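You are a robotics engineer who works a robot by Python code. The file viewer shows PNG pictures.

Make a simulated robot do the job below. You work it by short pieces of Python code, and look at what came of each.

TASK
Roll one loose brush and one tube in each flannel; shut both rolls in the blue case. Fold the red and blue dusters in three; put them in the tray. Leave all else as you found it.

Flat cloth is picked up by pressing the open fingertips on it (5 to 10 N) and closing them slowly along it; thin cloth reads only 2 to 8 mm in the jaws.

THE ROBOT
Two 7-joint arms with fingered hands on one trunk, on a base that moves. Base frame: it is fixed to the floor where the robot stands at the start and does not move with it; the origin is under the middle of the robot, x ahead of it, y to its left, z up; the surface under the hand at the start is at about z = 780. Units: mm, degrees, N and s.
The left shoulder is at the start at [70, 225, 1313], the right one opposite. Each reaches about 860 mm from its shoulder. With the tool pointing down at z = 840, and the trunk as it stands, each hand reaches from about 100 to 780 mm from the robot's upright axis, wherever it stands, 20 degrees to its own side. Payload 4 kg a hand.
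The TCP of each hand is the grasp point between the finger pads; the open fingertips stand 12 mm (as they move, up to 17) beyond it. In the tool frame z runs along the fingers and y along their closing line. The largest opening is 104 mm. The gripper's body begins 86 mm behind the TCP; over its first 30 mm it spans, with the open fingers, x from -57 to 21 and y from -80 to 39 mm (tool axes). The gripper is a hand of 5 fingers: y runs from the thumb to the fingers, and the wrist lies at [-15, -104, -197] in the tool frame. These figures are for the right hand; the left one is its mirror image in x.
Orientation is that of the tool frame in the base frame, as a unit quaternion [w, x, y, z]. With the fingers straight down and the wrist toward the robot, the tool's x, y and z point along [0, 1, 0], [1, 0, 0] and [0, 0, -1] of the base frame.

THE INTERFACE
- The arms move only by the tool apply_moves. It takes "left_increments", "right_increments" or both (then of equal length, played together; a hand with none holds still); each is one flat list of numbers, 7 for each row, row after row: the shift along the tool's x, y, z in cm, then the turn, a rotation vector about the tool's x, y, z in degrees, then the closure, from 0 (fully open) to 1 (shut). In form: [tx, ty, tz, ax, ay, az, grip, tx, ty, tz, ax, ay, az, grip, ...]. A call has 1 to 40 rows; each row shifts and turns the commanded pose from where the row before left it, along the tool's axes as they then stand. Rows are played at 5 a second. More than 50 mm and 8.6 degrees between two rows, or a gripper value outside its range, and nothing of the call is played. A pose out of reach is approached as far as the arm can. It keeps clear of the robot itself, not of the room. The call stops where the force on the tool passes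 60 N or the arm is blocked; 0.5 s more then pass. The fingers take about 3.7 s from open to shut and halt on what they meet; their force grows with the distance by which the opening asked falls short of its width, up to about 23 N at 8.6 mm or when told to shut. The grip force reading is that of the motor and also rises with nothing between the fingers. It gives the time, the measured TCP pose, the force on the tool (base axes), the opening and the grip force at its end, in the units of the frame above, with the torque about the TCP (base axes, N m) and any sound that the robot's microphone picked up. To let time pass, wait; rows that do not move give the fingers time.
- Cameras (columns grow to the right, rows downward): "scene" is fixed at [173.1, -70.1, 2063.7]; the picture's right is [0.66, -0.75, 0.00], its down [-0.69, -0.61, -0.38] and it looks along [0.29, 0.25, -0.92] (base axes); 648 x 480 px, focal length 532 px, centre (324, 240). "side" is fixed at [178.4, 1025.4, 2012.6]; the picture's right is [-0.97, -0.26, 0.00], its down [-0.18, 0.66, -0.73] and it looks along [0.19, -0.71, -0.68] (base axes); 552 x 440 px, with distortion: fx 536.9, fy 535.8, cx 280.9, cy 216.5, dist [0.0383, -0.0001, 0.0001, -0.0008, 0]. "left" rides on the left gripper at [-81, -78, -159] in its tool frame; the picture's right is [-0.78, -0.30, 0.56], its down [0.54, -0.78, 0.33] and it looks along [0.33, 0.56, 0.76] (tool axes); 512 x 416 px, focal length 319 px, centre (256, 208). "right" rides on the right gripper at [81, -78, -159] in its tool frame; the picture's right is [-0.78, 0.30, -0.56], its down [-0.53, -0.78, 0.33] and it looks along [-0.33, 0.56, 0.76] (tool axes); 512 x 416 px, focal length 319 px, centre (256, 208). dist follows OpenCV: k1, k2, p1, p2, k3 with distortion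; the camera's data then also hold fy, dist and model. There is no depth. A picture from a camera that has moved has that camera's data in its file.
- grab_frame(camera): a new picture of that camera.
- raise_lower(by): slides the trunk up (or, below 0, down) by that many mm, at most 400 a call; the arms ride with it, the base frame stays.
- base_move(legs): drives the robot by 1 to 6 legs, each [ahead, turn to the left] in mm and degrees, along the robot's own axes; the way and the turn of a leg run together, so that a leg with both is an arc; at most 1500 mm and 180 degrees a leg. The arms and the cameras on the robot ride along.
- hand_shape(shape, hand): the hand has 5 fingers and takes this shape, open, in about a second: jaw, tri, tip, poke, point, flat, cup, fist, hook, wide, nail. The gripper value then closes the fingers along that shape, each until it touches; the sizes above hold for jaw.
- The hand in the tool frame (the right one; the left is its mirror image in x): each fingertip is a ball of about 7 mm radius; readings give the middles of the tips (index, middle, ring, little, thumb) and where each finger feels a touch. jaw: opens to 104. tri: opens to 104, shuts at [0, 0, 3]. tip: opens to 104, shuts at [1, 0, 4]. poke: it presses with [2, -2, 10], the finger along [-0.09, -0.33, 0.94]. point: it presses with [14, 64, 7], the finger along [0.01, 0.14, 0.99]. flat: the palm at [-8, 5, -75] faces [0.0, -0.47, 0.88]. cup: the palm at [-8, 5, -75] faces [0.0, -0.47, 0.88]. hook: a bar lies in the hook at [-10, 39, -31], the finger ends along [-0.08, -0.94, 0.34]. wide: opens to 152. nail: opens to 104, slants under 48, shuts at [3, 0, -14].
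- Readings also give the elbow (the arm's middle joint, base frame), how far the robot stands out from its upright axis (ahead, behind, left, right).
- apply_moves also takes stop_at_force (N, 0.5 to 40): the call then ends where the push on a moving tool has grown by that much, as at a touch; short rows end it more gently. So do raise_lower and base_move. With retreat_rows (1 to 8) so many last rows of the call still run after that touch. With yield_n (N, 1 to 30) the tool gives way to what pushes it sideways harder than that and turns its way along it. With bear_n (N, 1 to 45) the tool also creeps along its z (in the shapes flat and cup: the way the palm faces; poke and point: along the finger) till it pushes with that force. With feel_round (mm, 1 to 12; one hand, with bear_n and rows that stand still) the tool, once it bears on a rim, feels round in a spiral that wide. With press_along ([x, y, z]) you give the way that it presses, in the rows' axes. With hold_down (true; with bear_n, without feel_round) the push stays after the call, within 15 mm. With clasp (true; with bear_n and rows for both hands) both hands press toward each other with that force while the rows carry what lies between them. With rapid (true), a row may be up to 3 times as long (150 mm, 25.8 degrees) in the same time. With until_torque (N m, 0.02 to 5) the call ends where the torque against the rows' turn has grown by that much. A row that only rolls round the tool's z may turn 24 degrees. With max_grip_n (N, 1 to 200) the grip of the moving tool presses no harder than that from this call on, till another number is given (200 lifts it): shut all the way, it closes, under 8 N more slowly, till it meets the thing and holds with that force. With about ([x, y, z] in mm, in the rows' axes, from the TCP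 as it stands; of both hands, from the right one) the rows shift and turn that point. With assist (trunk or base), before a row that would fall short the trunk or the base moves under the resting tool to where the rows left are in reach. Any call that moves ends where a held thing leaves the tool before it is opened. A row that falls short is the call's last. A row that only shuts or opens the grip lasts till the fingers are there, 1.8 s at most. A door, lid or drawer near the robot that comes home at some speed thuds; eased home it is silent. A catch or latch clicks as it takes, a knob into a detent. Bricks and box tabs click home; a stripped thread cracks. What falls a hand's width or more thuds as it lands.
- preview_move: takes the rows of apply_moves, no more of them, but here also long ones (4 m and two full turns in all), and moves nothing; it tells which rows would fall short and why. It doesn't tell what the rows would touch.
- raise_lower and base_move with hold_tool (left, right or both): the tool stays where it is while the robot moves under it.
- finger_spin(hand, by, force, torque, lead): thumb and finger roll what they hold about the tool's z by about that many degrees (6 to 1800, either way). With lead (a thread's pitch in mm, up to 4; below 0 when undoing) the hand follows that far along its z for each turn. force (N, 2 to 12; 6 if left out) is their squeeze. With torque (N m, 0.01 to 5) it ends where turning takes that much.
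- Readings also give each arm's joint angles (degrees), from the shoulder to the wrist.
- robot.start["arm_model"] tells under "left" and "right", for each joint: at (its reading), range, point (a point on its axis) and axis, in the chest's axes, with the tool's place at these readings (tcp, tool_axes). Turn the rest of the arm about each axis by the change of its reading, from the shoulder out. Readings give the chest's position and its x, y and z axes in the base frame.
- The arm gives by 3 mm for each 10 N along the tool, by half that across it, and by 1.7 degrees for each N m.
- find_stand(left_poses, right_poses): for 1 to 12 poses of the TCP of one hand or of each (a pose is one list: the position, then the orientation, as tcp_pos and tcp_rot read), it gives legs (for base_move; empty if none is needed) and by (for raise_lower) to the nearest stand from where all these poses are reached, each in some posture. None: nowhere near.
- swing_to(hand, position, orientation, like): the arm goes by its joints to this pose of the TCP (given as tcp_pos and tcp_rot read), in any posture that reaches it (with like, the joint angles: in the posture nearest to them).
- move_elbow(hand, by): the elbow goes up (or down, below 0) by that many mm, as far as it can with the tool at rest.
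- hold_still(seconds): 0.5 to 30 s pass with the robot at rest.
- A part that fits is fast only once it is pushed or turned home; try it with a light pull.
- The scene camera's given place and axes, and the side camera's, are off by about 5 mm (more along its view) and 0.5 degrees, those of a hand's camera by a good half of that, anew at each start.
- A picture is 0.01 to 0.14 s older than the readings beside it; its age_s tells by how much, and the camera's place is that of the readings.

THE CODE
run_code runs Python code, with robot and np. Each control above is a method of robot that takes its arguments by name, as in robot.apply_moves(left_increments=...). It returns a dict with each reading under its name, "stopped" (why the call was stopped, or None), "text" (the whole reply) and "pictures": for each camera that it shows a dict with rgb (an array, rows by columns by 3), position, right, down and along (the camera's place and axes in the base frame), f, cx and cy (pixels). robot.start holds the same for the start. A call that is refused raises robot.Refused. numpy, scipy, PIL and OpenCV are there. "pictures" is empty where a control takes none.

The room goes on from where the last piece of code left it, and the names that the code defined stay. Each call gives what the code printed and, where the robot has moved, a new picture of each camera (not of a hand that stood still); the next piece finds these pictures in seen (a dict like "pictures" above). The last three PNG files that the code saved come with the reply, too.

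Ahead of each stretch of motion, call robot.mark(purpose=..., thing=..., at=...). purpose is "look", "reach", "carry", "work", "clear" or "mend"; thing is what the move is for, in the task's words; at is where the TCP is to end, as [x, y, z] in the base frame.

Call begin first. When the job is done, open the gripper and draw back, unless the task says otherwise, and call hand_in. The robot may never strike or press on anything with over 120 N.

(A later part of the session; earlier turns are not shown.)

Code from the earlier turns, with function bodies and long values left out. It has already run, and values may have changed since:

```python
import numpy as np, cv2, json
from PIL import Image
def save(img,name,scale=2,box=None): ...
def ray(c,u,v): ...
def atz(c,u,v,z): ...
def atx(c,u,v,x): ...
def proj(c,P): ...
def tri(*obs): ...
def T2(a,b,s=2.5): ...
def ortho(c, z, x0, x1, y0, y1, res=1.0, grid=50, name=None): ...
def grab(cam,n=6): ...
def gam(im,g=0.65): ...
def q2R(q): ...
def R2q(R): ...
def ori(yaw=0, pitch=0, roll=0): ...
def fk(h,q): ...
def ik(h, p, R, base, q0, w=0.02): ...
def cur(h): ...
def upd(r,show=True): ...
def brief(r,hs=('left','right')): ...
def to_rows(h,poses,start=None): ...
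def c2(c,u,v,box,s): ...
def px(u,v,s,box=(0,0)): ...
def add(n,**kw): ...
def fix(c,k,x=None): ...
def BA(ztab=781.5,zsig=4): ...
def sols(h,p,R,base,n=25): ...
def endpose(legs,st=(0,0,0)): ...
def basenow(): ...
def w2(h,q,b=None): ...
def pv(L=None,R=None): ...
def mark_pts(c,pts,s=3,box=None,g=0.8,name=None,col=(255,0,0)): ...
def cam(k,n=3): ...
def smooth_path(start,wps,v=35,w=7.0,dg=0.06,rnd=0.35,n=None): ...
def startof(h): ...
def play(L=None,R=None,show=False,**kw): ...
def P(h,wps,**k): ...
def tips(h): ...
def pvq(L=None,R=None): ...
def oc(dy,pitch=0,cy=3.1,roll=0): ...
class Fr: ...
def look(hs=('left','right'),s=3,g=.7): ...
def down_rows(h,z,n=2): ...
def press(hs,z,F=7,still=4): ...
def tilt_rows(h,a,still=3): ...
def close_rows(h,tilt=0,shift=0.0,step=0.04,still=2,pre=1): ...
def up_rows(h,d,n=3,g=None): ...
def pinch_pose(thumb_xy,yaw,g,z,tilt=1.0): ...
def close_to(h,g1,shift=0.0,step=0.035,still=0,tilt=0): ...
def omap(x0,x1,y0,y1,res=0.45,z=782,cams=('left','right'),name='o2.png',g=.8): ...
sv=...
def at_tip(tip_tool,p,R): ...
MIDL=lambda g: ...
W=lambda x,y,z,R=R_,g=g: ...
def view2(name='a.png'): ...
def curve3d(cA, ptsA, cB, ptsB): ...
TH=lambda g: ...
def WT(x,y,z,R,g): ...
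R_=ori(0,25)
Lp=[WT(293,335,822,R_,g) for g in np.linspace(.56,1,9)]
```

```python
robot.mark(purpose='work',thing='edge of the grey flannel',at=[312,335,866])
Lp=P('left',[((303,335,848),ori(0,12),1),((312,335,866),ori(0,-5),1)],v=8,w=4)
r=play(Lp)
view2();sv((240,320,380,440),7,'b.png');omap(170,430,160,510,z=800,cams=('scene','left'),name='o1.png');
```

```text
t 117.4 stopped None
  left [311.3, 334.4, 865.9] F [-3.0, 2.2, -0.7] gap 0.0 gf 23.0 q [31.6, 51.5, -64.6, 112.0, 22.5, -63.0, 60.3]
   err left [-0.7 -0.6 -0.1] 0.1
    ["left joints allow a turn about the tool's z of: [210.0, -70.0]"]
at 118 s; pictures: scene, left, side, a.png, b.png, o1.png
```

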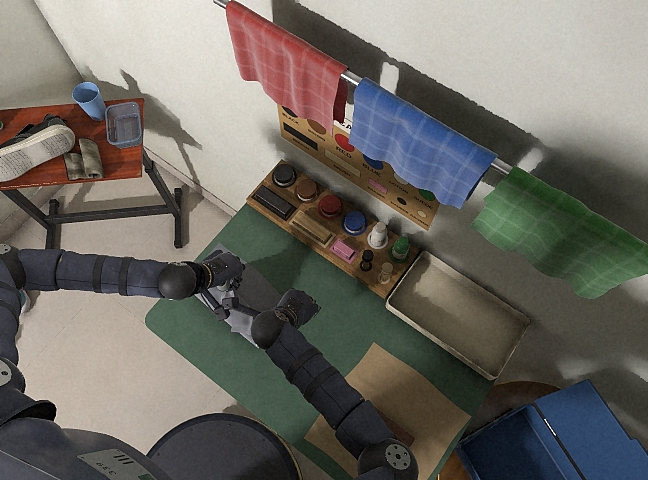

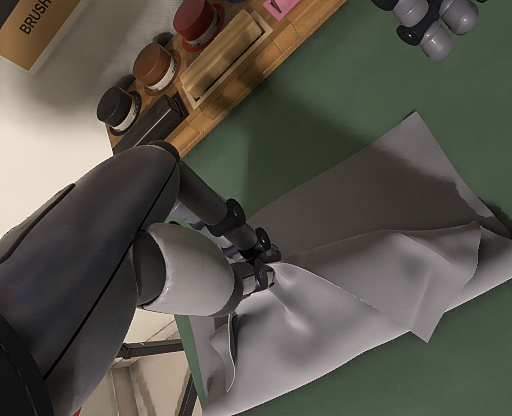

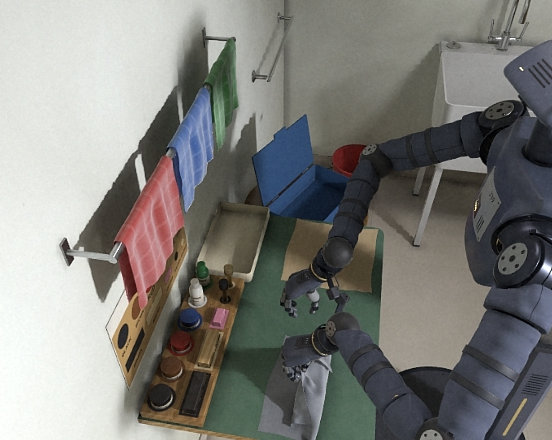

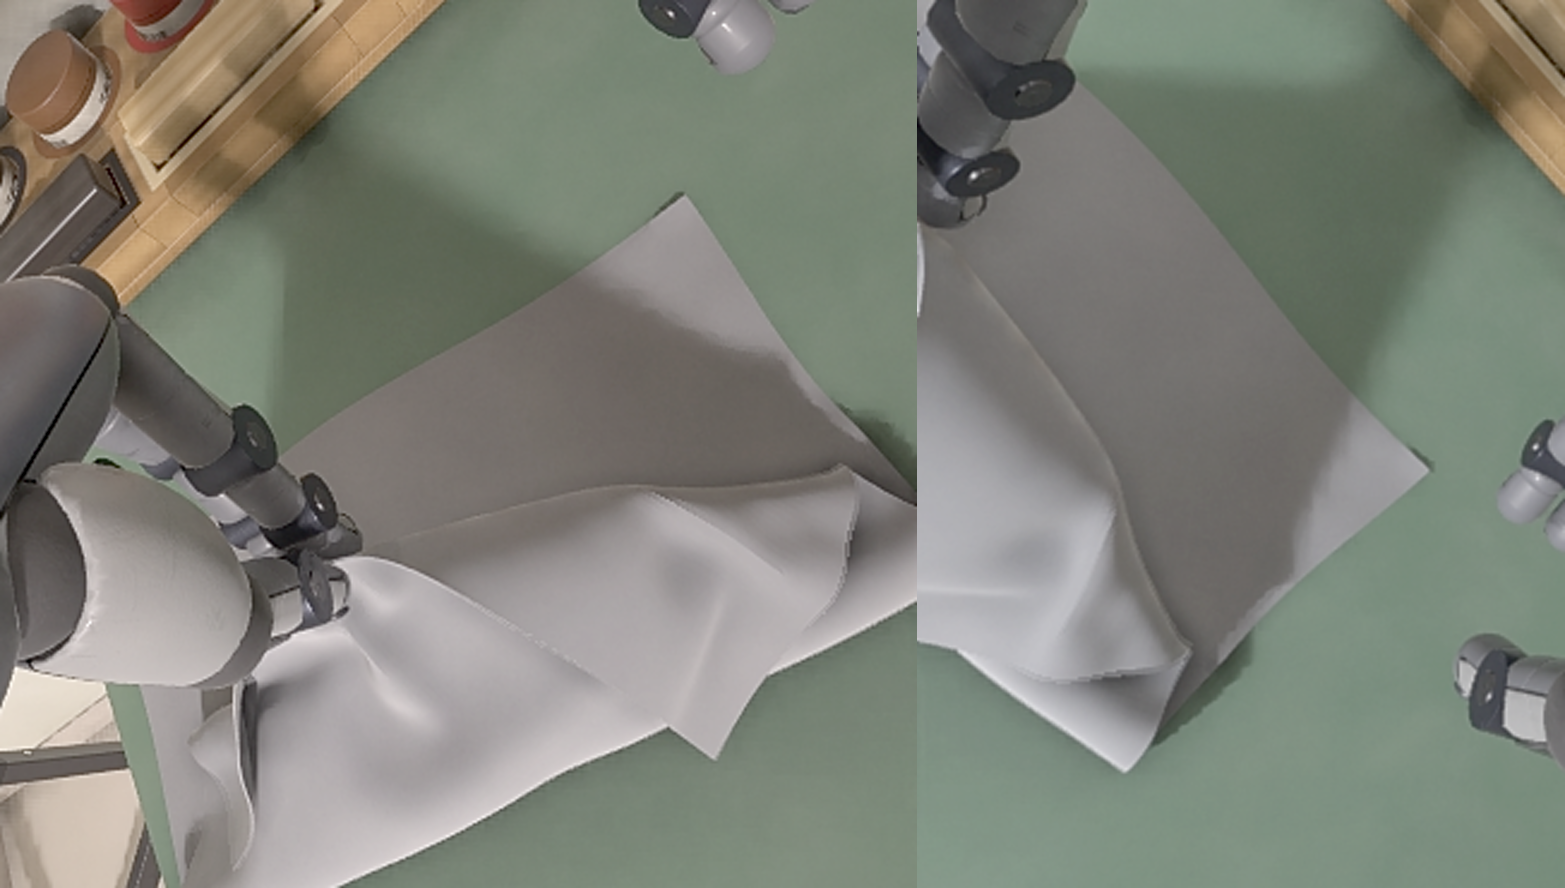

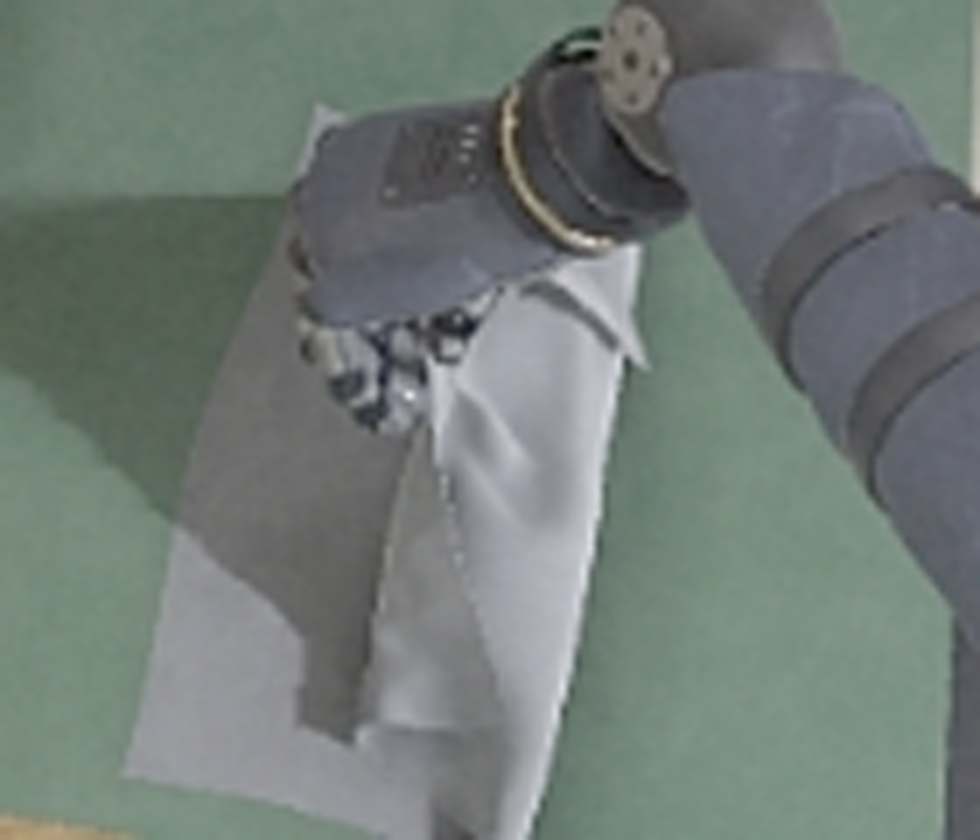

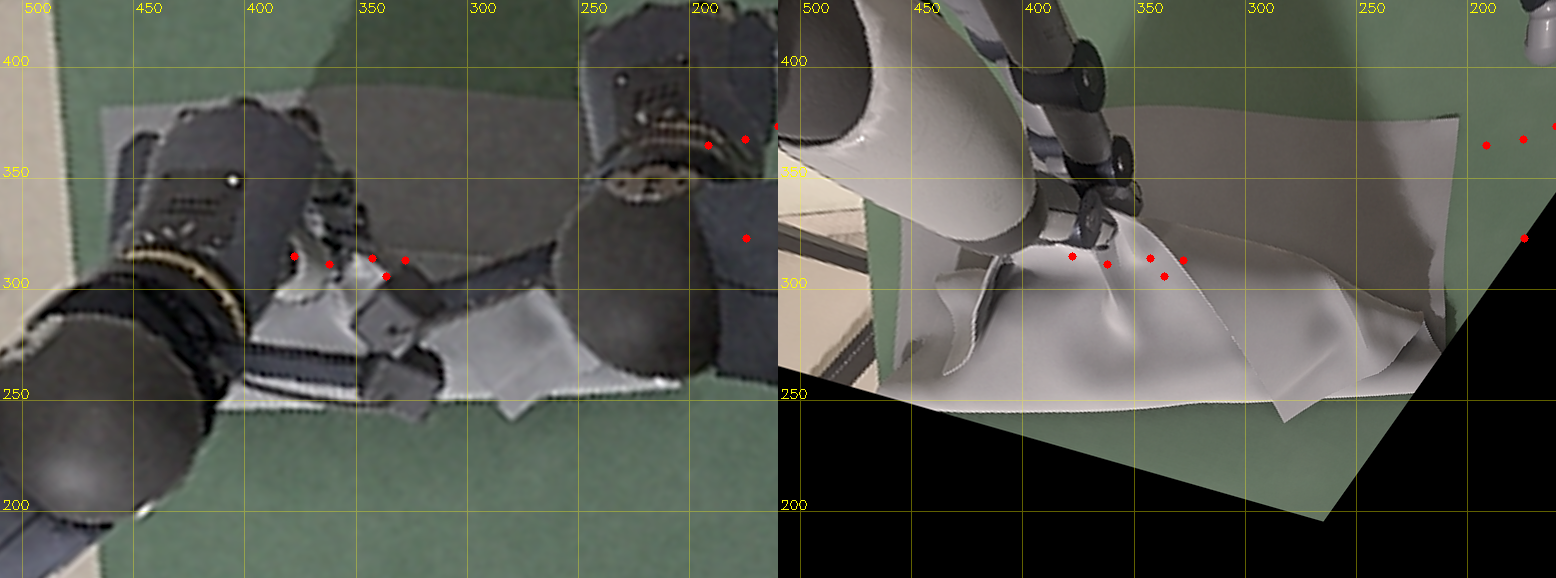

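```python
Lp=P('left',[((330,335,846),ori(0,-20),1),((338,335,822),ori(0,-35),1),((333,335,803),ori(0,-40),1)],v=8,w=4)
r=play(Lp)
robot.mark(purpose='clear',thing='edge of the grey flannel',at=[300,338,865])
r=play([((334,335,808),ori(0,-40),.82)])
Lp=P('left',[((352,335,826),ori(0,-32),.75),((345,337,862),ori(0,-10),.5),((283,340,860),ori(0,5),.25)],v=16,w=6,dg=.08)
r=play(Lp)
view2();sv((240,320,380,440),7,'b.png');omap(170,430,160,510,z=800,cams=('scene','left'),name='o1.png');
```

```text
t 121.1 stopped None
  left [332.8, 334.9, 802.1] F [-2.0, 3.4, 2.1] gap 0.0 gf 23.0 q [45.5, 31.2, -67.7, 70.0, 57.4, -77.4, 31.8]
   err left [-0.2 -0.1 -0.9] 0.1
    ["left joints allow a turn about the tool's z of: [70.0, -80.0]"]
t 121.8 stopped None
  left [333.7, 334.4, 807.3] F [-3.2, 4.3, 1.3] gap 10.1 gf 0.0 q [45.8, 31.5, -67.5, 70.9, 57.5, -77.9, 32.1]
   err left [-0.3 -0.6 -0.7] 0.2
    ["left joints allow a turn about the tool's z of: [70.0, -90.0]"]
t 124.5 stopped None
  left [283.3, 339.3, 860.0] F [-0.8, 2.2, -1.0] gap 76.0 gf 0.0 q [22.1, 56.2, -65.0, 118.5, 2.4, -57.5, 72.4]
   err left [ 0.3 -0.7  0. ] 0.1
    ["left joints allow a turn about the tool's z of: [50.0, -80.0]"]
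at 124 s; pictures: scene, left, side, a.png, b.png, o1.png
```

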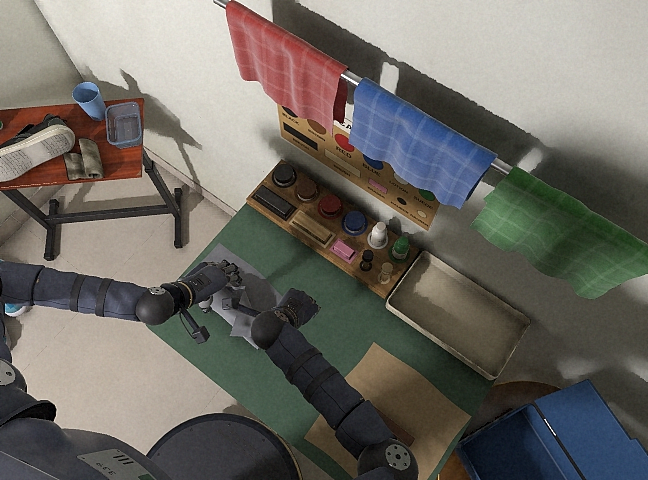

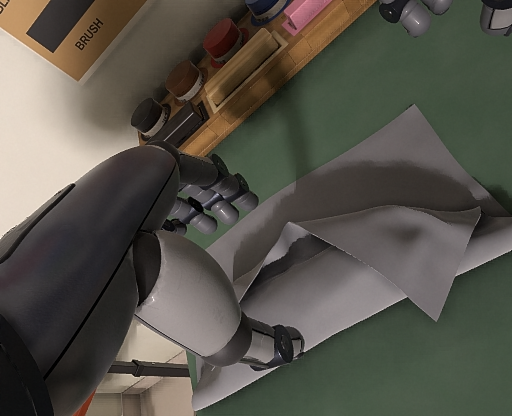

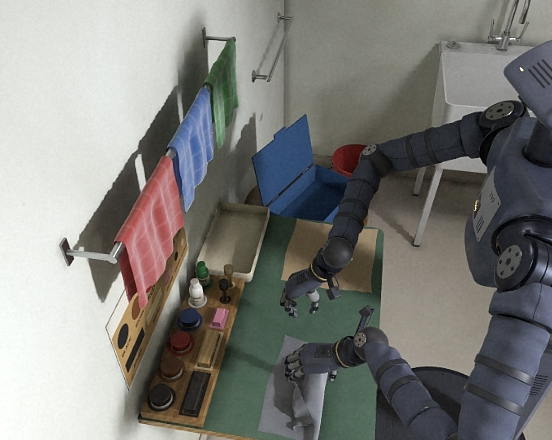

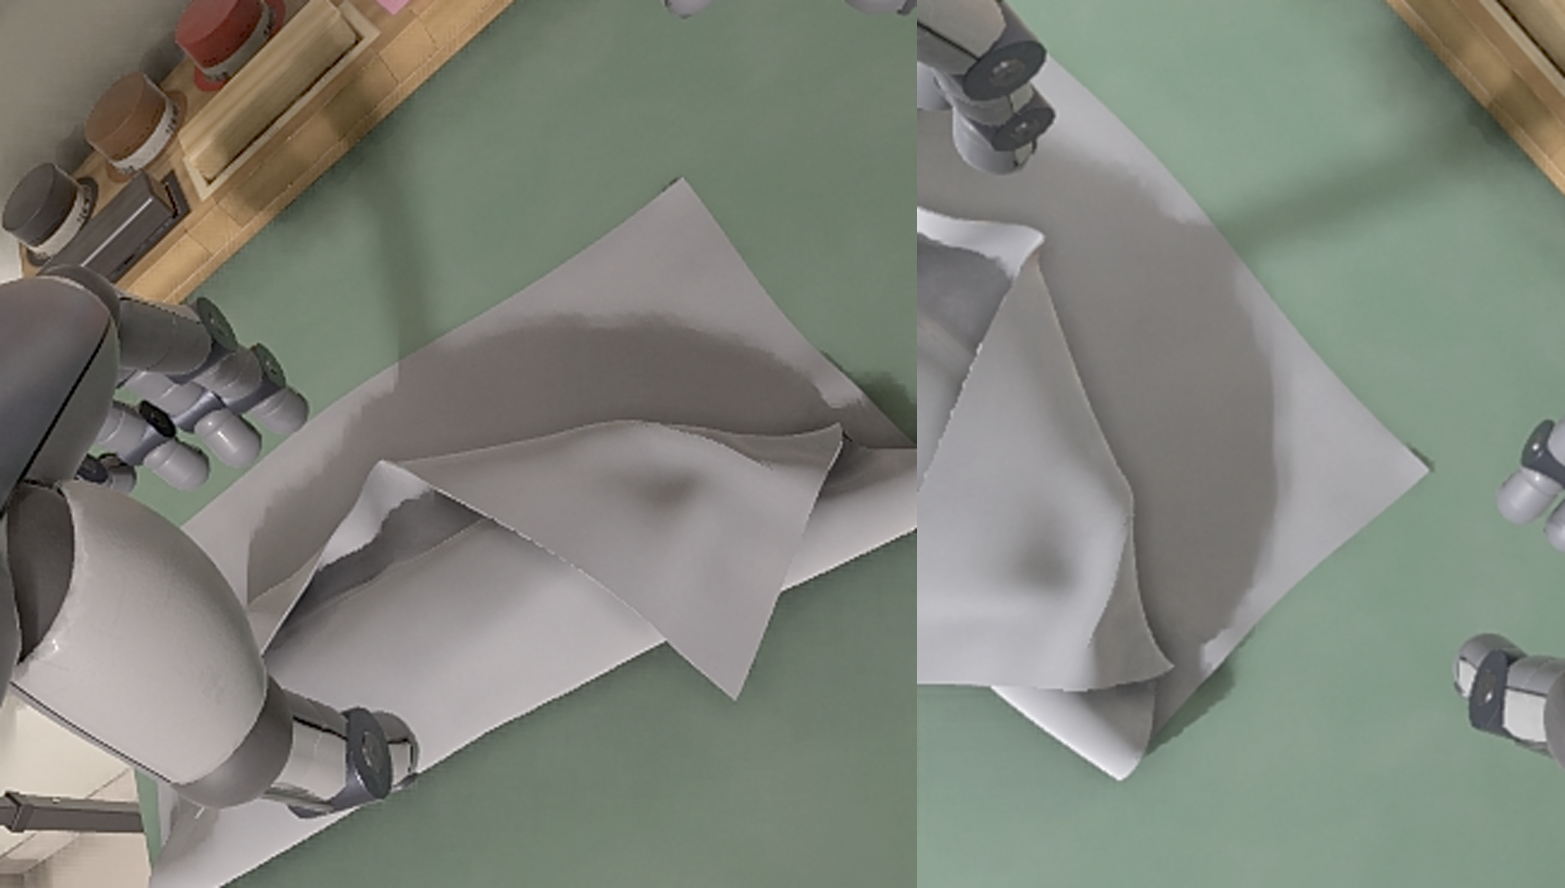

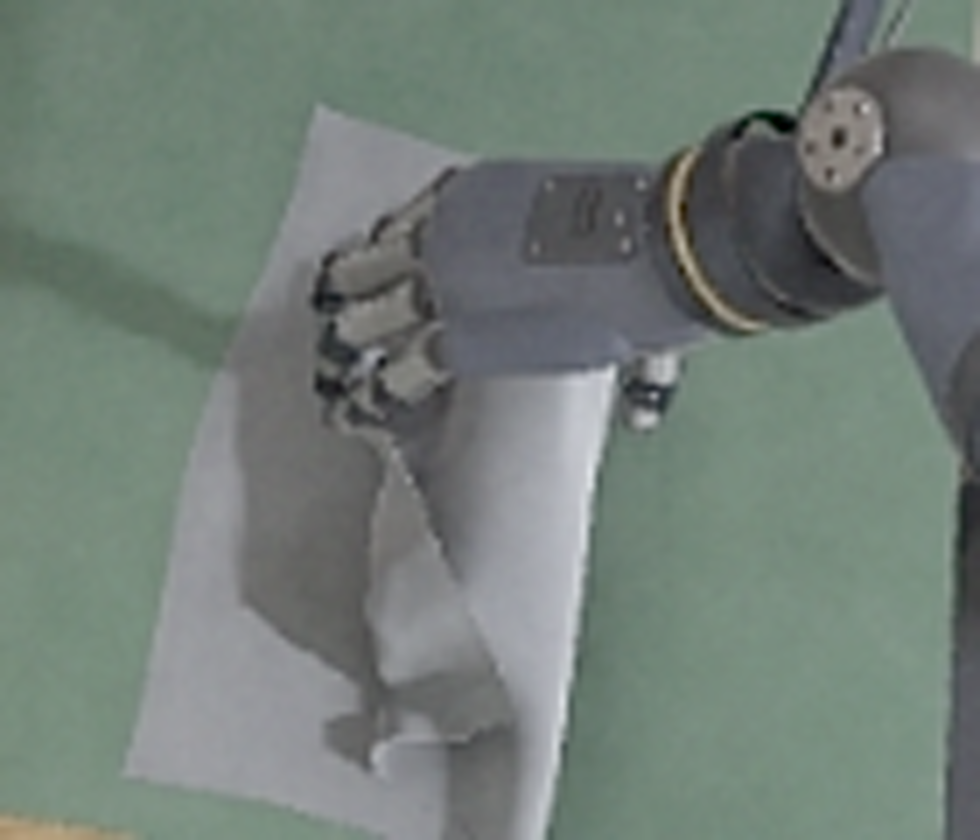

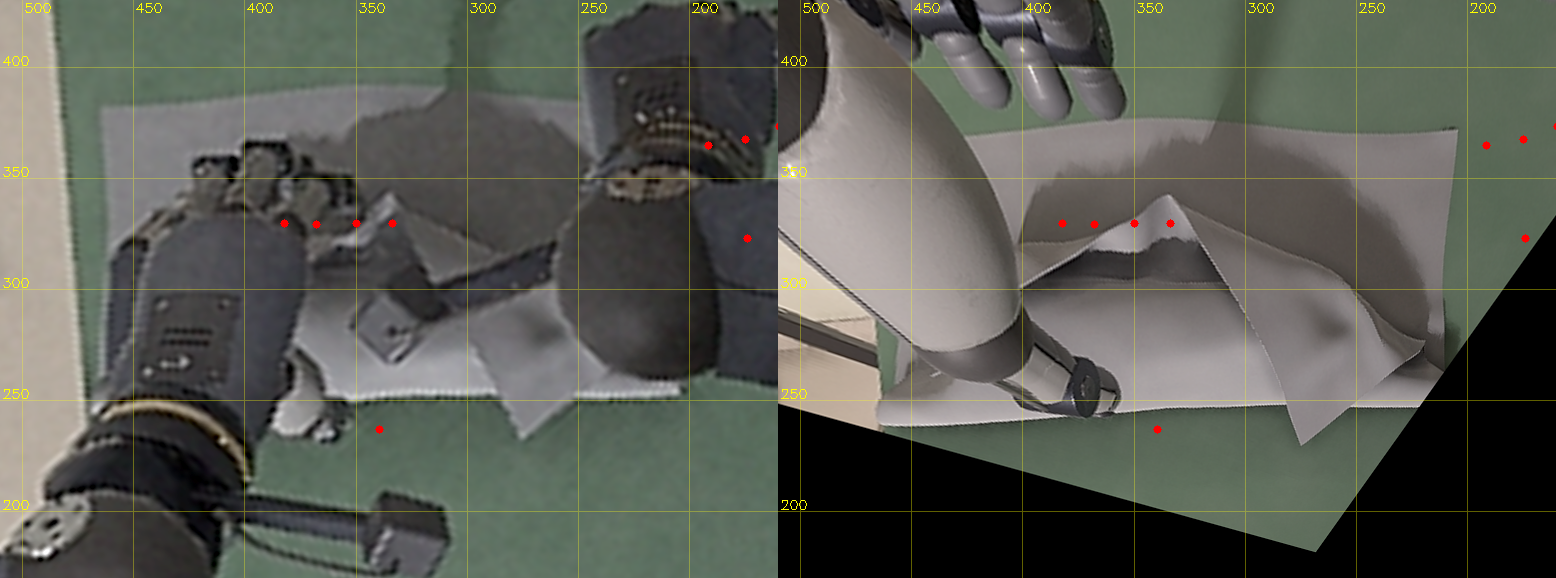

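```python
D0={k:cam(k,4) for k in ['scene','side','left','right']}
print(tri((D0['left'],*px(738,698,2.4,(130,30))),(D0['scene'],*proj(D0['scene'],(233,276,800))[0])))
print(tri((D0['left'],*px(382,461,2.4,(130,30))),(D0['right'],*px(1043-917,238,2.4,(0,30)))))
RR=ori(8,28)
Rp=P('right',[((285,215,870),ori(12,10),.6),WT(208,272,812,RR,.5),WT(216,275,791,RR,.5)],v=22,w=6)
Lp=P('left',[((255,440,868),ori(-12,12),.45),((245,470,865),ori(-18,15),.5)],v=26)
if pvq(Lp,Rp):
    robot.mark(purpose='mend',thing='folded-back corners of the grey flannel',at=list(Rp[-1][0]))
    r=play(Lp,Rp);print(tips('right'))
    D1={k:cam(k,3) for k in ['scene','side','left','right']}
    a=mark_pts(D1['left'],[],2.2,(150,30,512,400),.6);b=mark_pts(D1['right'],[],2.2,(0,30,360,400),.7)
    Image.fromarray(np.hstack([a,b])).save('a.png')
    omap(170,430,160,510,z=800,cams=('scene','left'),name='o1.png')
```

```text
(array([231.4, 275. , 799.7]), [1.9, 1.9])
(array([340.3, 332. , 801.8]), [1.0, 1.0])
PREVIEW 10 every row is in reach
t 126.9 stopped None
  left [245.0, 469.7, 864.4] F [-0.1, 0.8, -0.3] gap 51.9 gf 0.1 q [-2.3, 79.5, -48.1, 110.3, -40.9, -12.6, 106.2]
  right [243.6, 279.2, 809.4] F [-2.0, 0.0, 1.7] gap 51.0 gf 0.1 q [30.4, -7.2, -103.3, 73.4, -32.8, -85.7, 104.4]
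   err left [ 0.  -0.3 -0.6] 0.3
   err right [-0.7  0.2 -0.2] 0.1
    ["left joints allow a turn about the tool's z of: [260.0, -160.0]", "right joints allow a turn about the tool's z of: [0.0, -120.0]"]
[[273.6 289.4 821.3]
 [276.3 272.2 821.4]
 [277.1 256.  824. ]
 [274.6 239.9 836.4]
 [215.7 274.5 790.2]]
at 127 s; pictures: scene, right, left, side, a.png, o1.png
```

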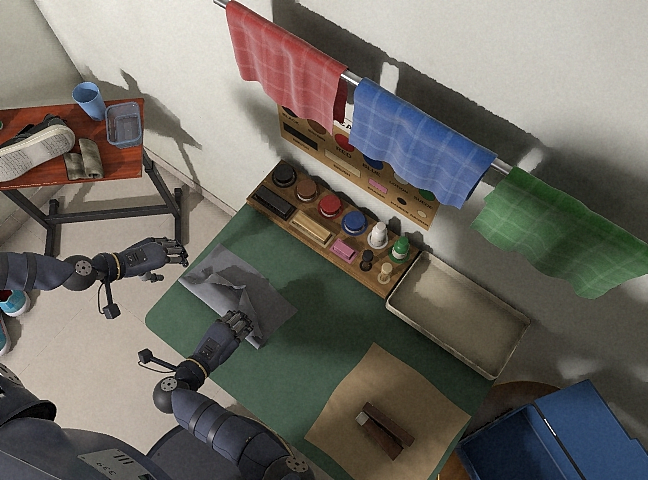

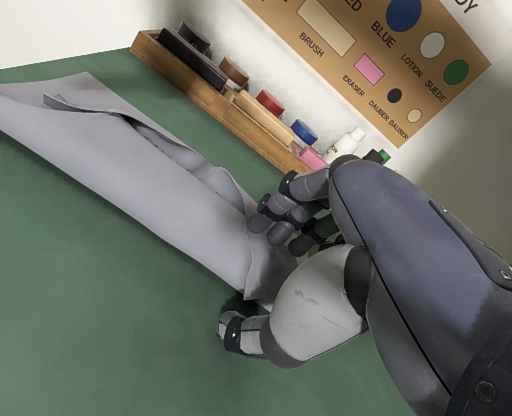

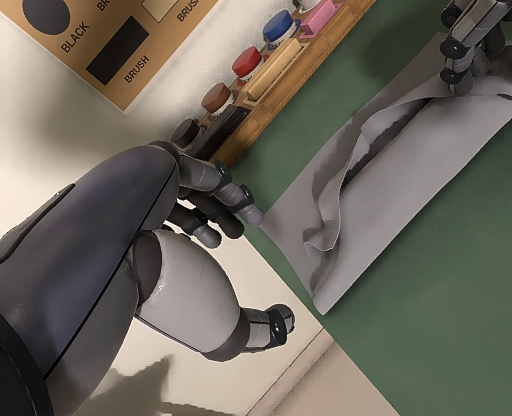

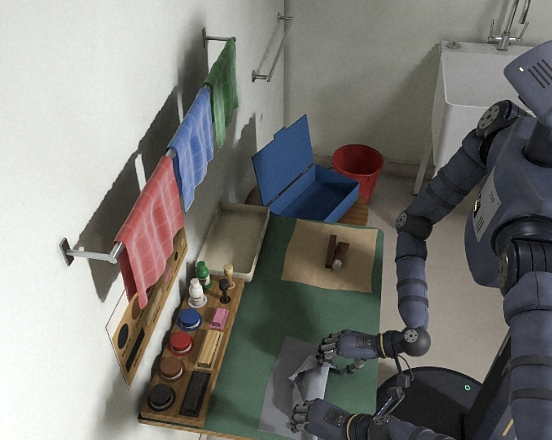

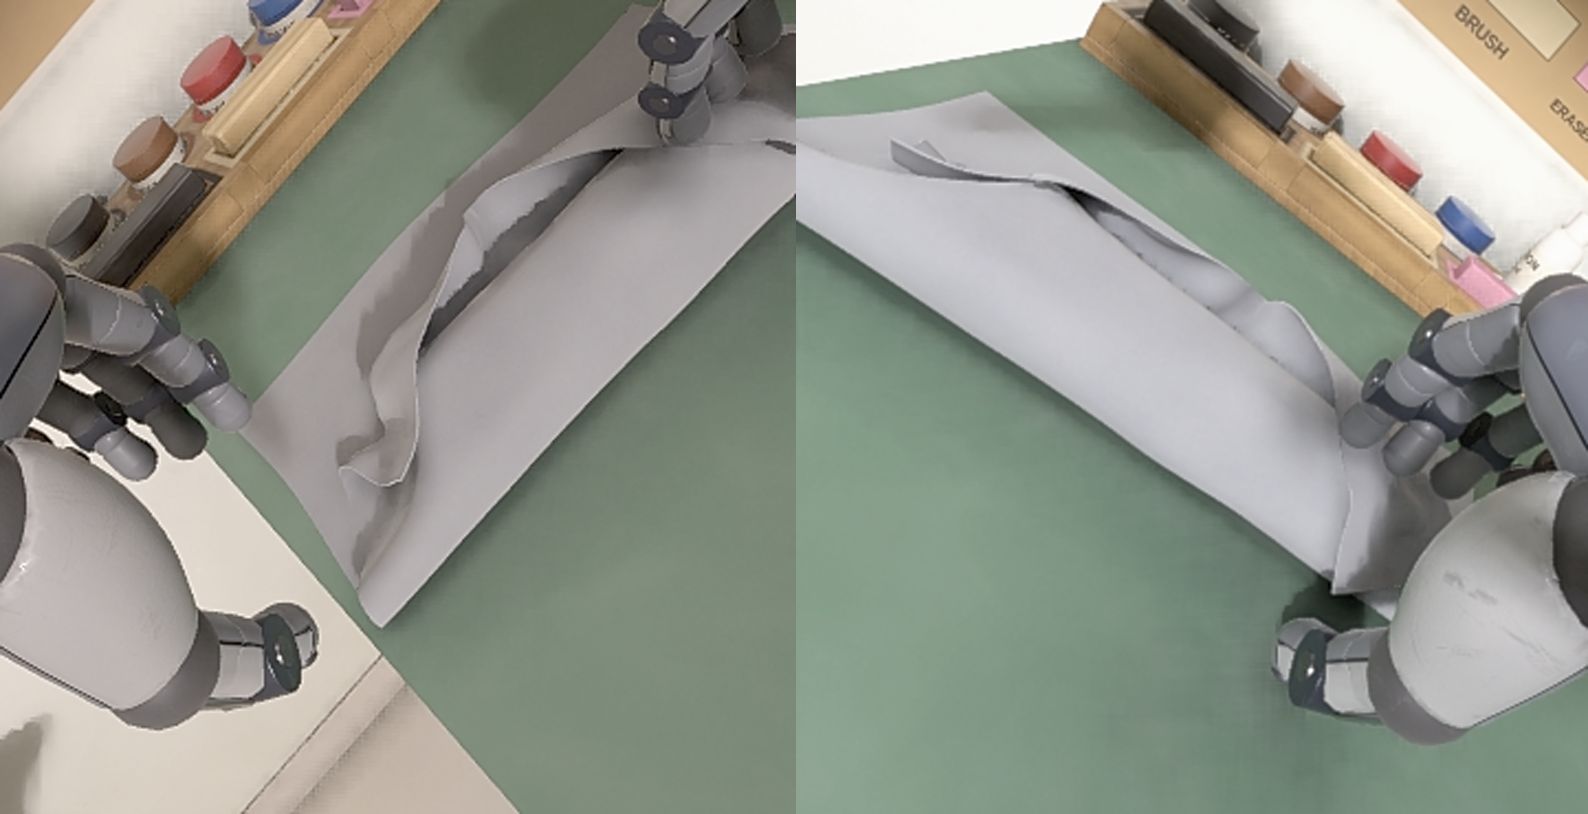

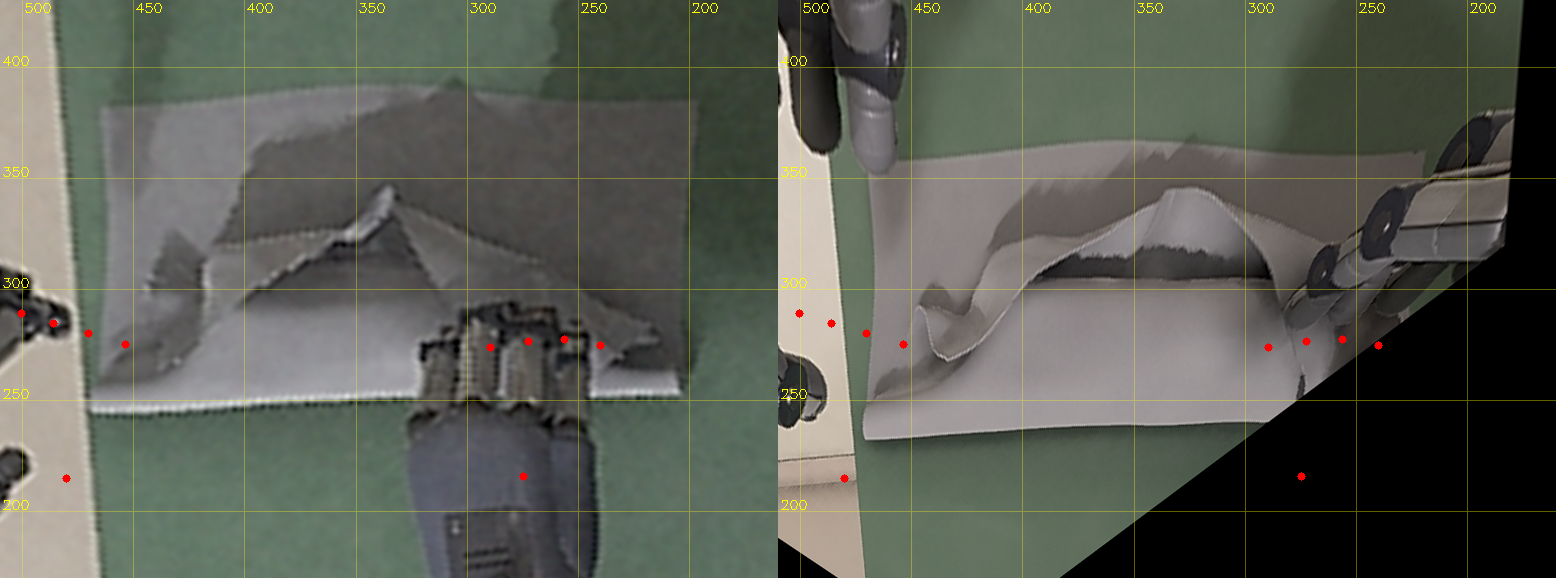

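```python
LC=tri((D1['left'],*px(400,481,2.2,(150,30))),(D1['right'],*px(892-796,141,2.2,(0,30))));print('left corner',LC)
print('right corner ray',[atz(D1['right'],*px(1333-796,592,2.2,(0,30)),z) for z in (790,795,800)])
RR=ori(8,31)
Rp=P('right',[WT(220,274,790,RR,.38),WT(243,273,790,RR,.38),WT(246,272,803,RR,.4)],v=8,dg=.05)
if pvq(R=Rp):
    r=play(R=Rp);print(tips('right'))
    def view3(name='a.png'):
        a=mark_pts(cam('left',2),[],2.2,(150,30,512,400),.6);b=mark_pts(cam('right',2),[],2.2,(0,30,360,400),.7)
        Image.fromarray(np.hstack([a,b])).save(name)
    view3()
```

```text
left corner (array([263.1, 433.6, 807. ]), [0.9, 0.9])
right corner ray [array([238.6, 268.5, 790. ]), array([232.6, 271.4, 795. ]), array([226.5, 274.2, 800. ])]
PREVIEW 9 every row is in reach
t 129.2 stopped None
  right [277.2, 276.6, 825.3] F [-1.5, 1.4, -1.8] gap 63.2 gf 0.0 q [26.0, -5.3, -92.5, 73.3, -42.5, -79.5, 97.9]
   err right [-0.5  0.1 -0.5] 0.2
    ["right joints allow a turn about the tool's z of: [0.0, -120.0]"]
[[312.  287.6 842. ]
 [313.6 270.5 842.1]
 [314.9 253.8 844.5]
 [311.7 238.1 856.1]
 [245.9 272.  802.7]]
at 129 s; pictures: scene, right, side, a.png
```

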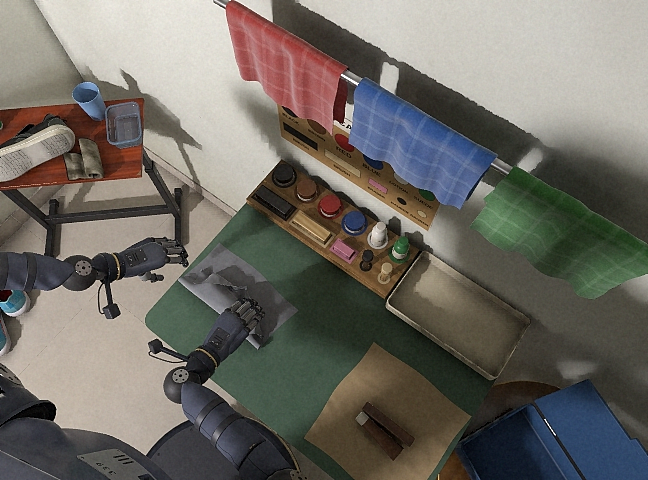

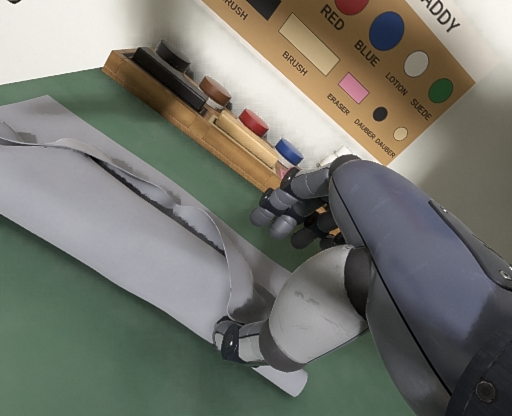

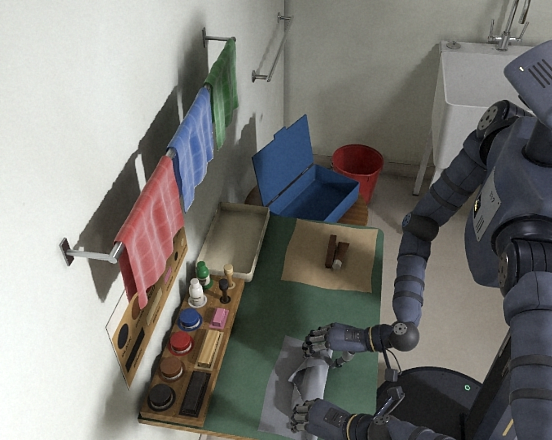

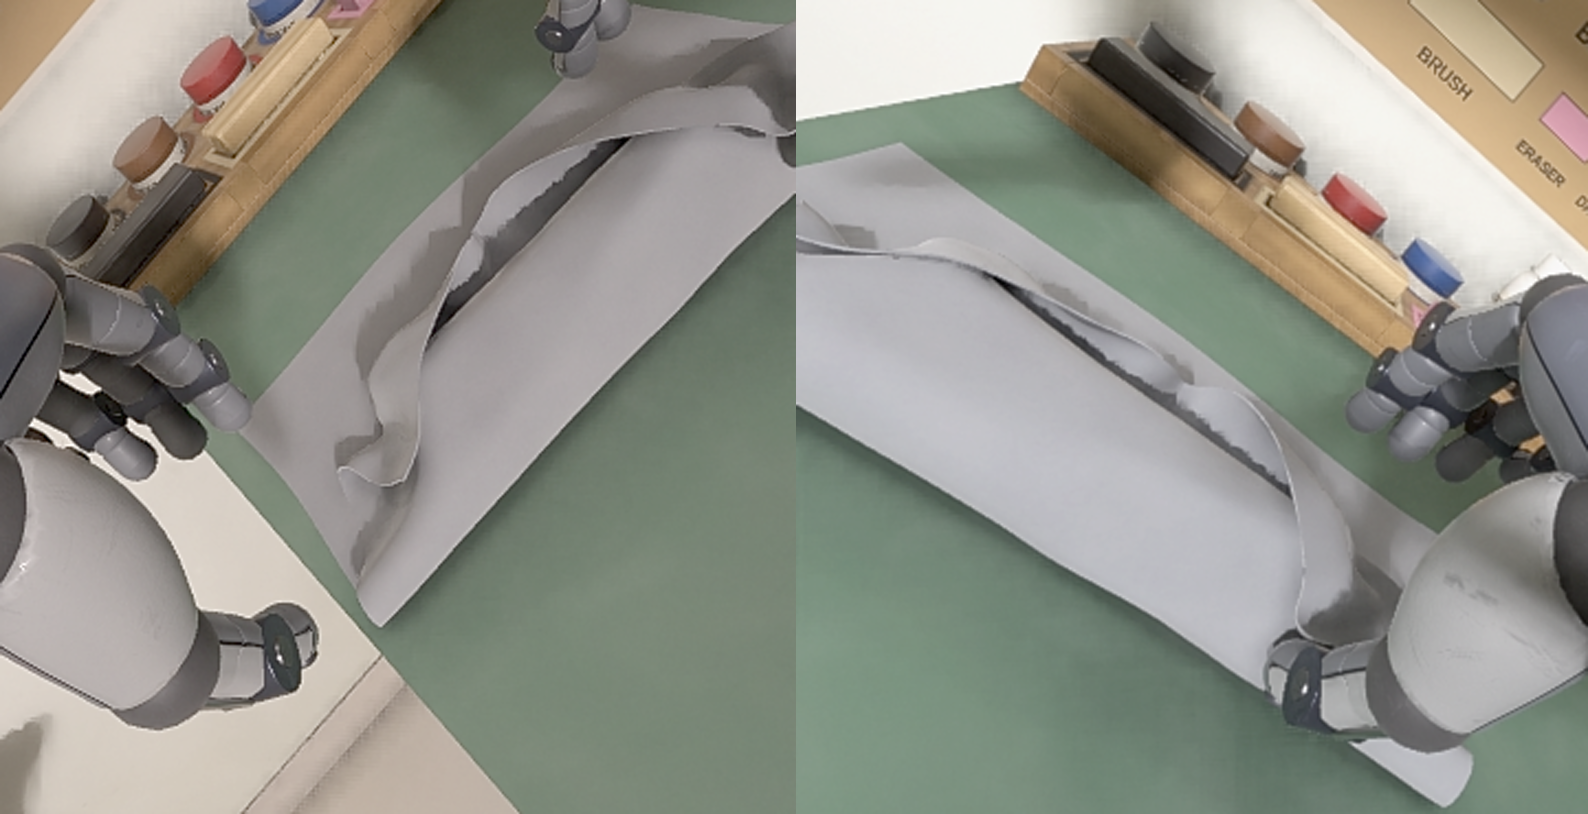

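```python
Rp=P('right',[WT(252,271,815,RR,.45),WT(264,269,826,RR,.55)],v=7,dg=.05)
r=play(R=Rp);view3('b.png')
Rp=[WT(265,269,826.5,RR,g) for g in np.linspace(.61,1,8)]
```

```text
t 130.7 stopped None
  right [288.3, 272.4, 844.8] F [-1.4, 1.1, -0.4] gap 47.6 gf 0.1 q [27.3, -3.8, -90.8, 77.5, -41.1, -80.2, 94.7]
   err right [-0.8 -0.1  0.1] 0.2
    ["right joints allow a turn about the tool's z of: [0.0, -120.0]"]
at 131 s; pictures: scene, right, side, b.png
```

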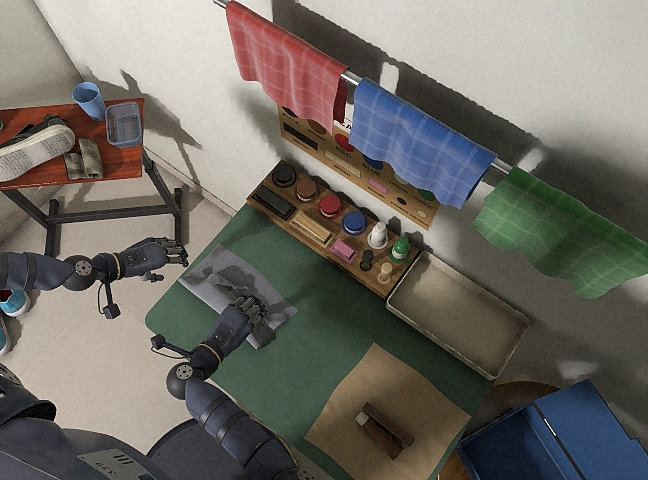

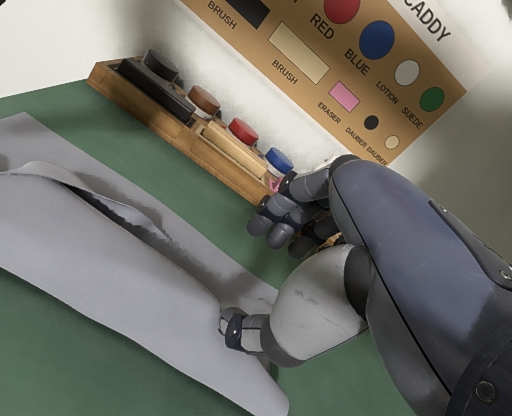

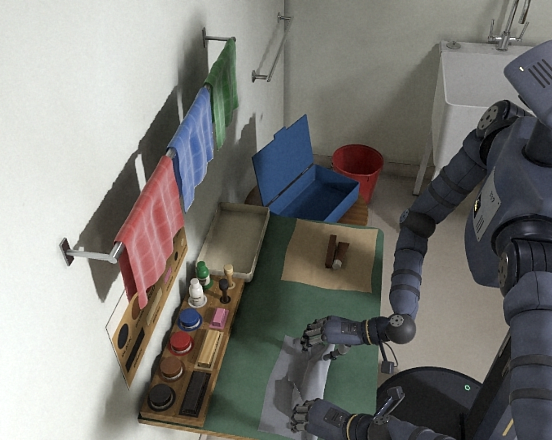

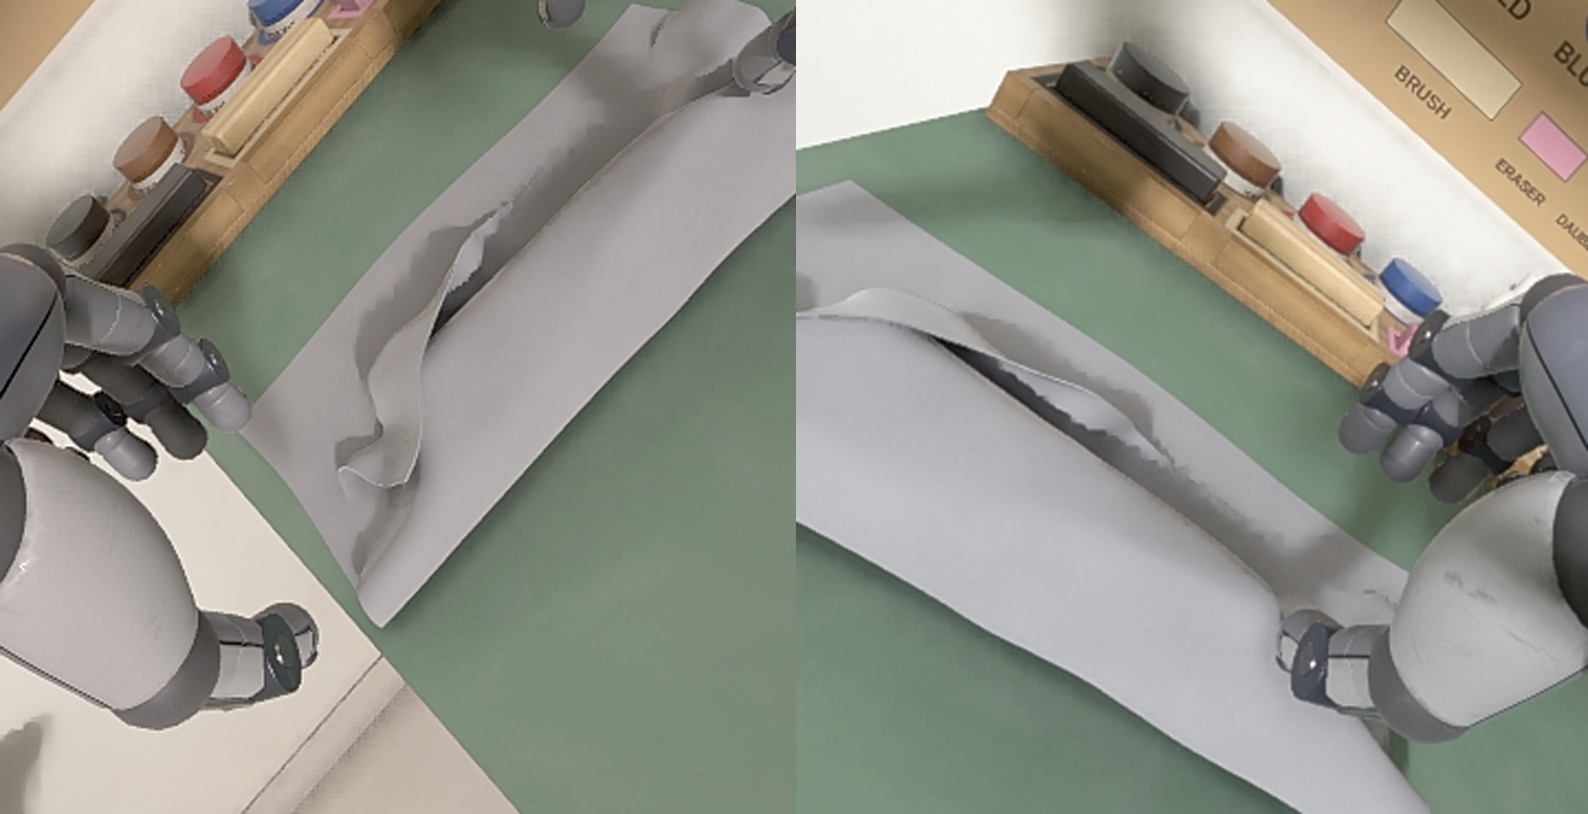

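```python
RL=ori(-8,28)
Lp=P('left',[WT(228,436,812,RL,.45),WT(246,432,800,RL,.45)],v=16,w=5)
Lp+=smooth_path(Lp[-1],[WT(266,431,800,RL,.45),WT(282,430,812,RL,.45),WT(305,428,824,RL,.45)],v=7)
Rp=P('right',[((285,215,875),ori(12,12),.55),((290,170,880),ori(15,0),.55)],v=18,w=5)
if pvq(Lp,Rp):
    r=play(Lp,Rp);view3();omap(170,430,160,510,z=795,cams=('scene','side'),name='o1.png')
```

```text
PREVIEW 18 every row is in reach
t 134.9 stopped None
  left [335.3, 423.3, 843.4] F [-0.7, -0.1, 0.2] gap 56.0 gf 0.0 q [3.7, 58.4, -47.2, 100.6, -46.6, -23.1, 103.4]
  right [289.1, 170.2, 880.5] F [-1.3, 2.1, -1.0] gap 47.6 gf 0.0 q [33.7, 14.2, -74.8, 104.6, 2.5, -83.9, 66.3]
   err left [-0.3 -0.4 -0.4] 0.3
   err right [-0.9  0.2  0.5] 0.3
    ["left joints allow a turn about the tool's z of: [280.0, -210.0]", "right joints allow a turn about the tool's z of: [50.0, -230.0]"]
at 135 s; pictures: scene, right, left, side, a.png, o1.png
```

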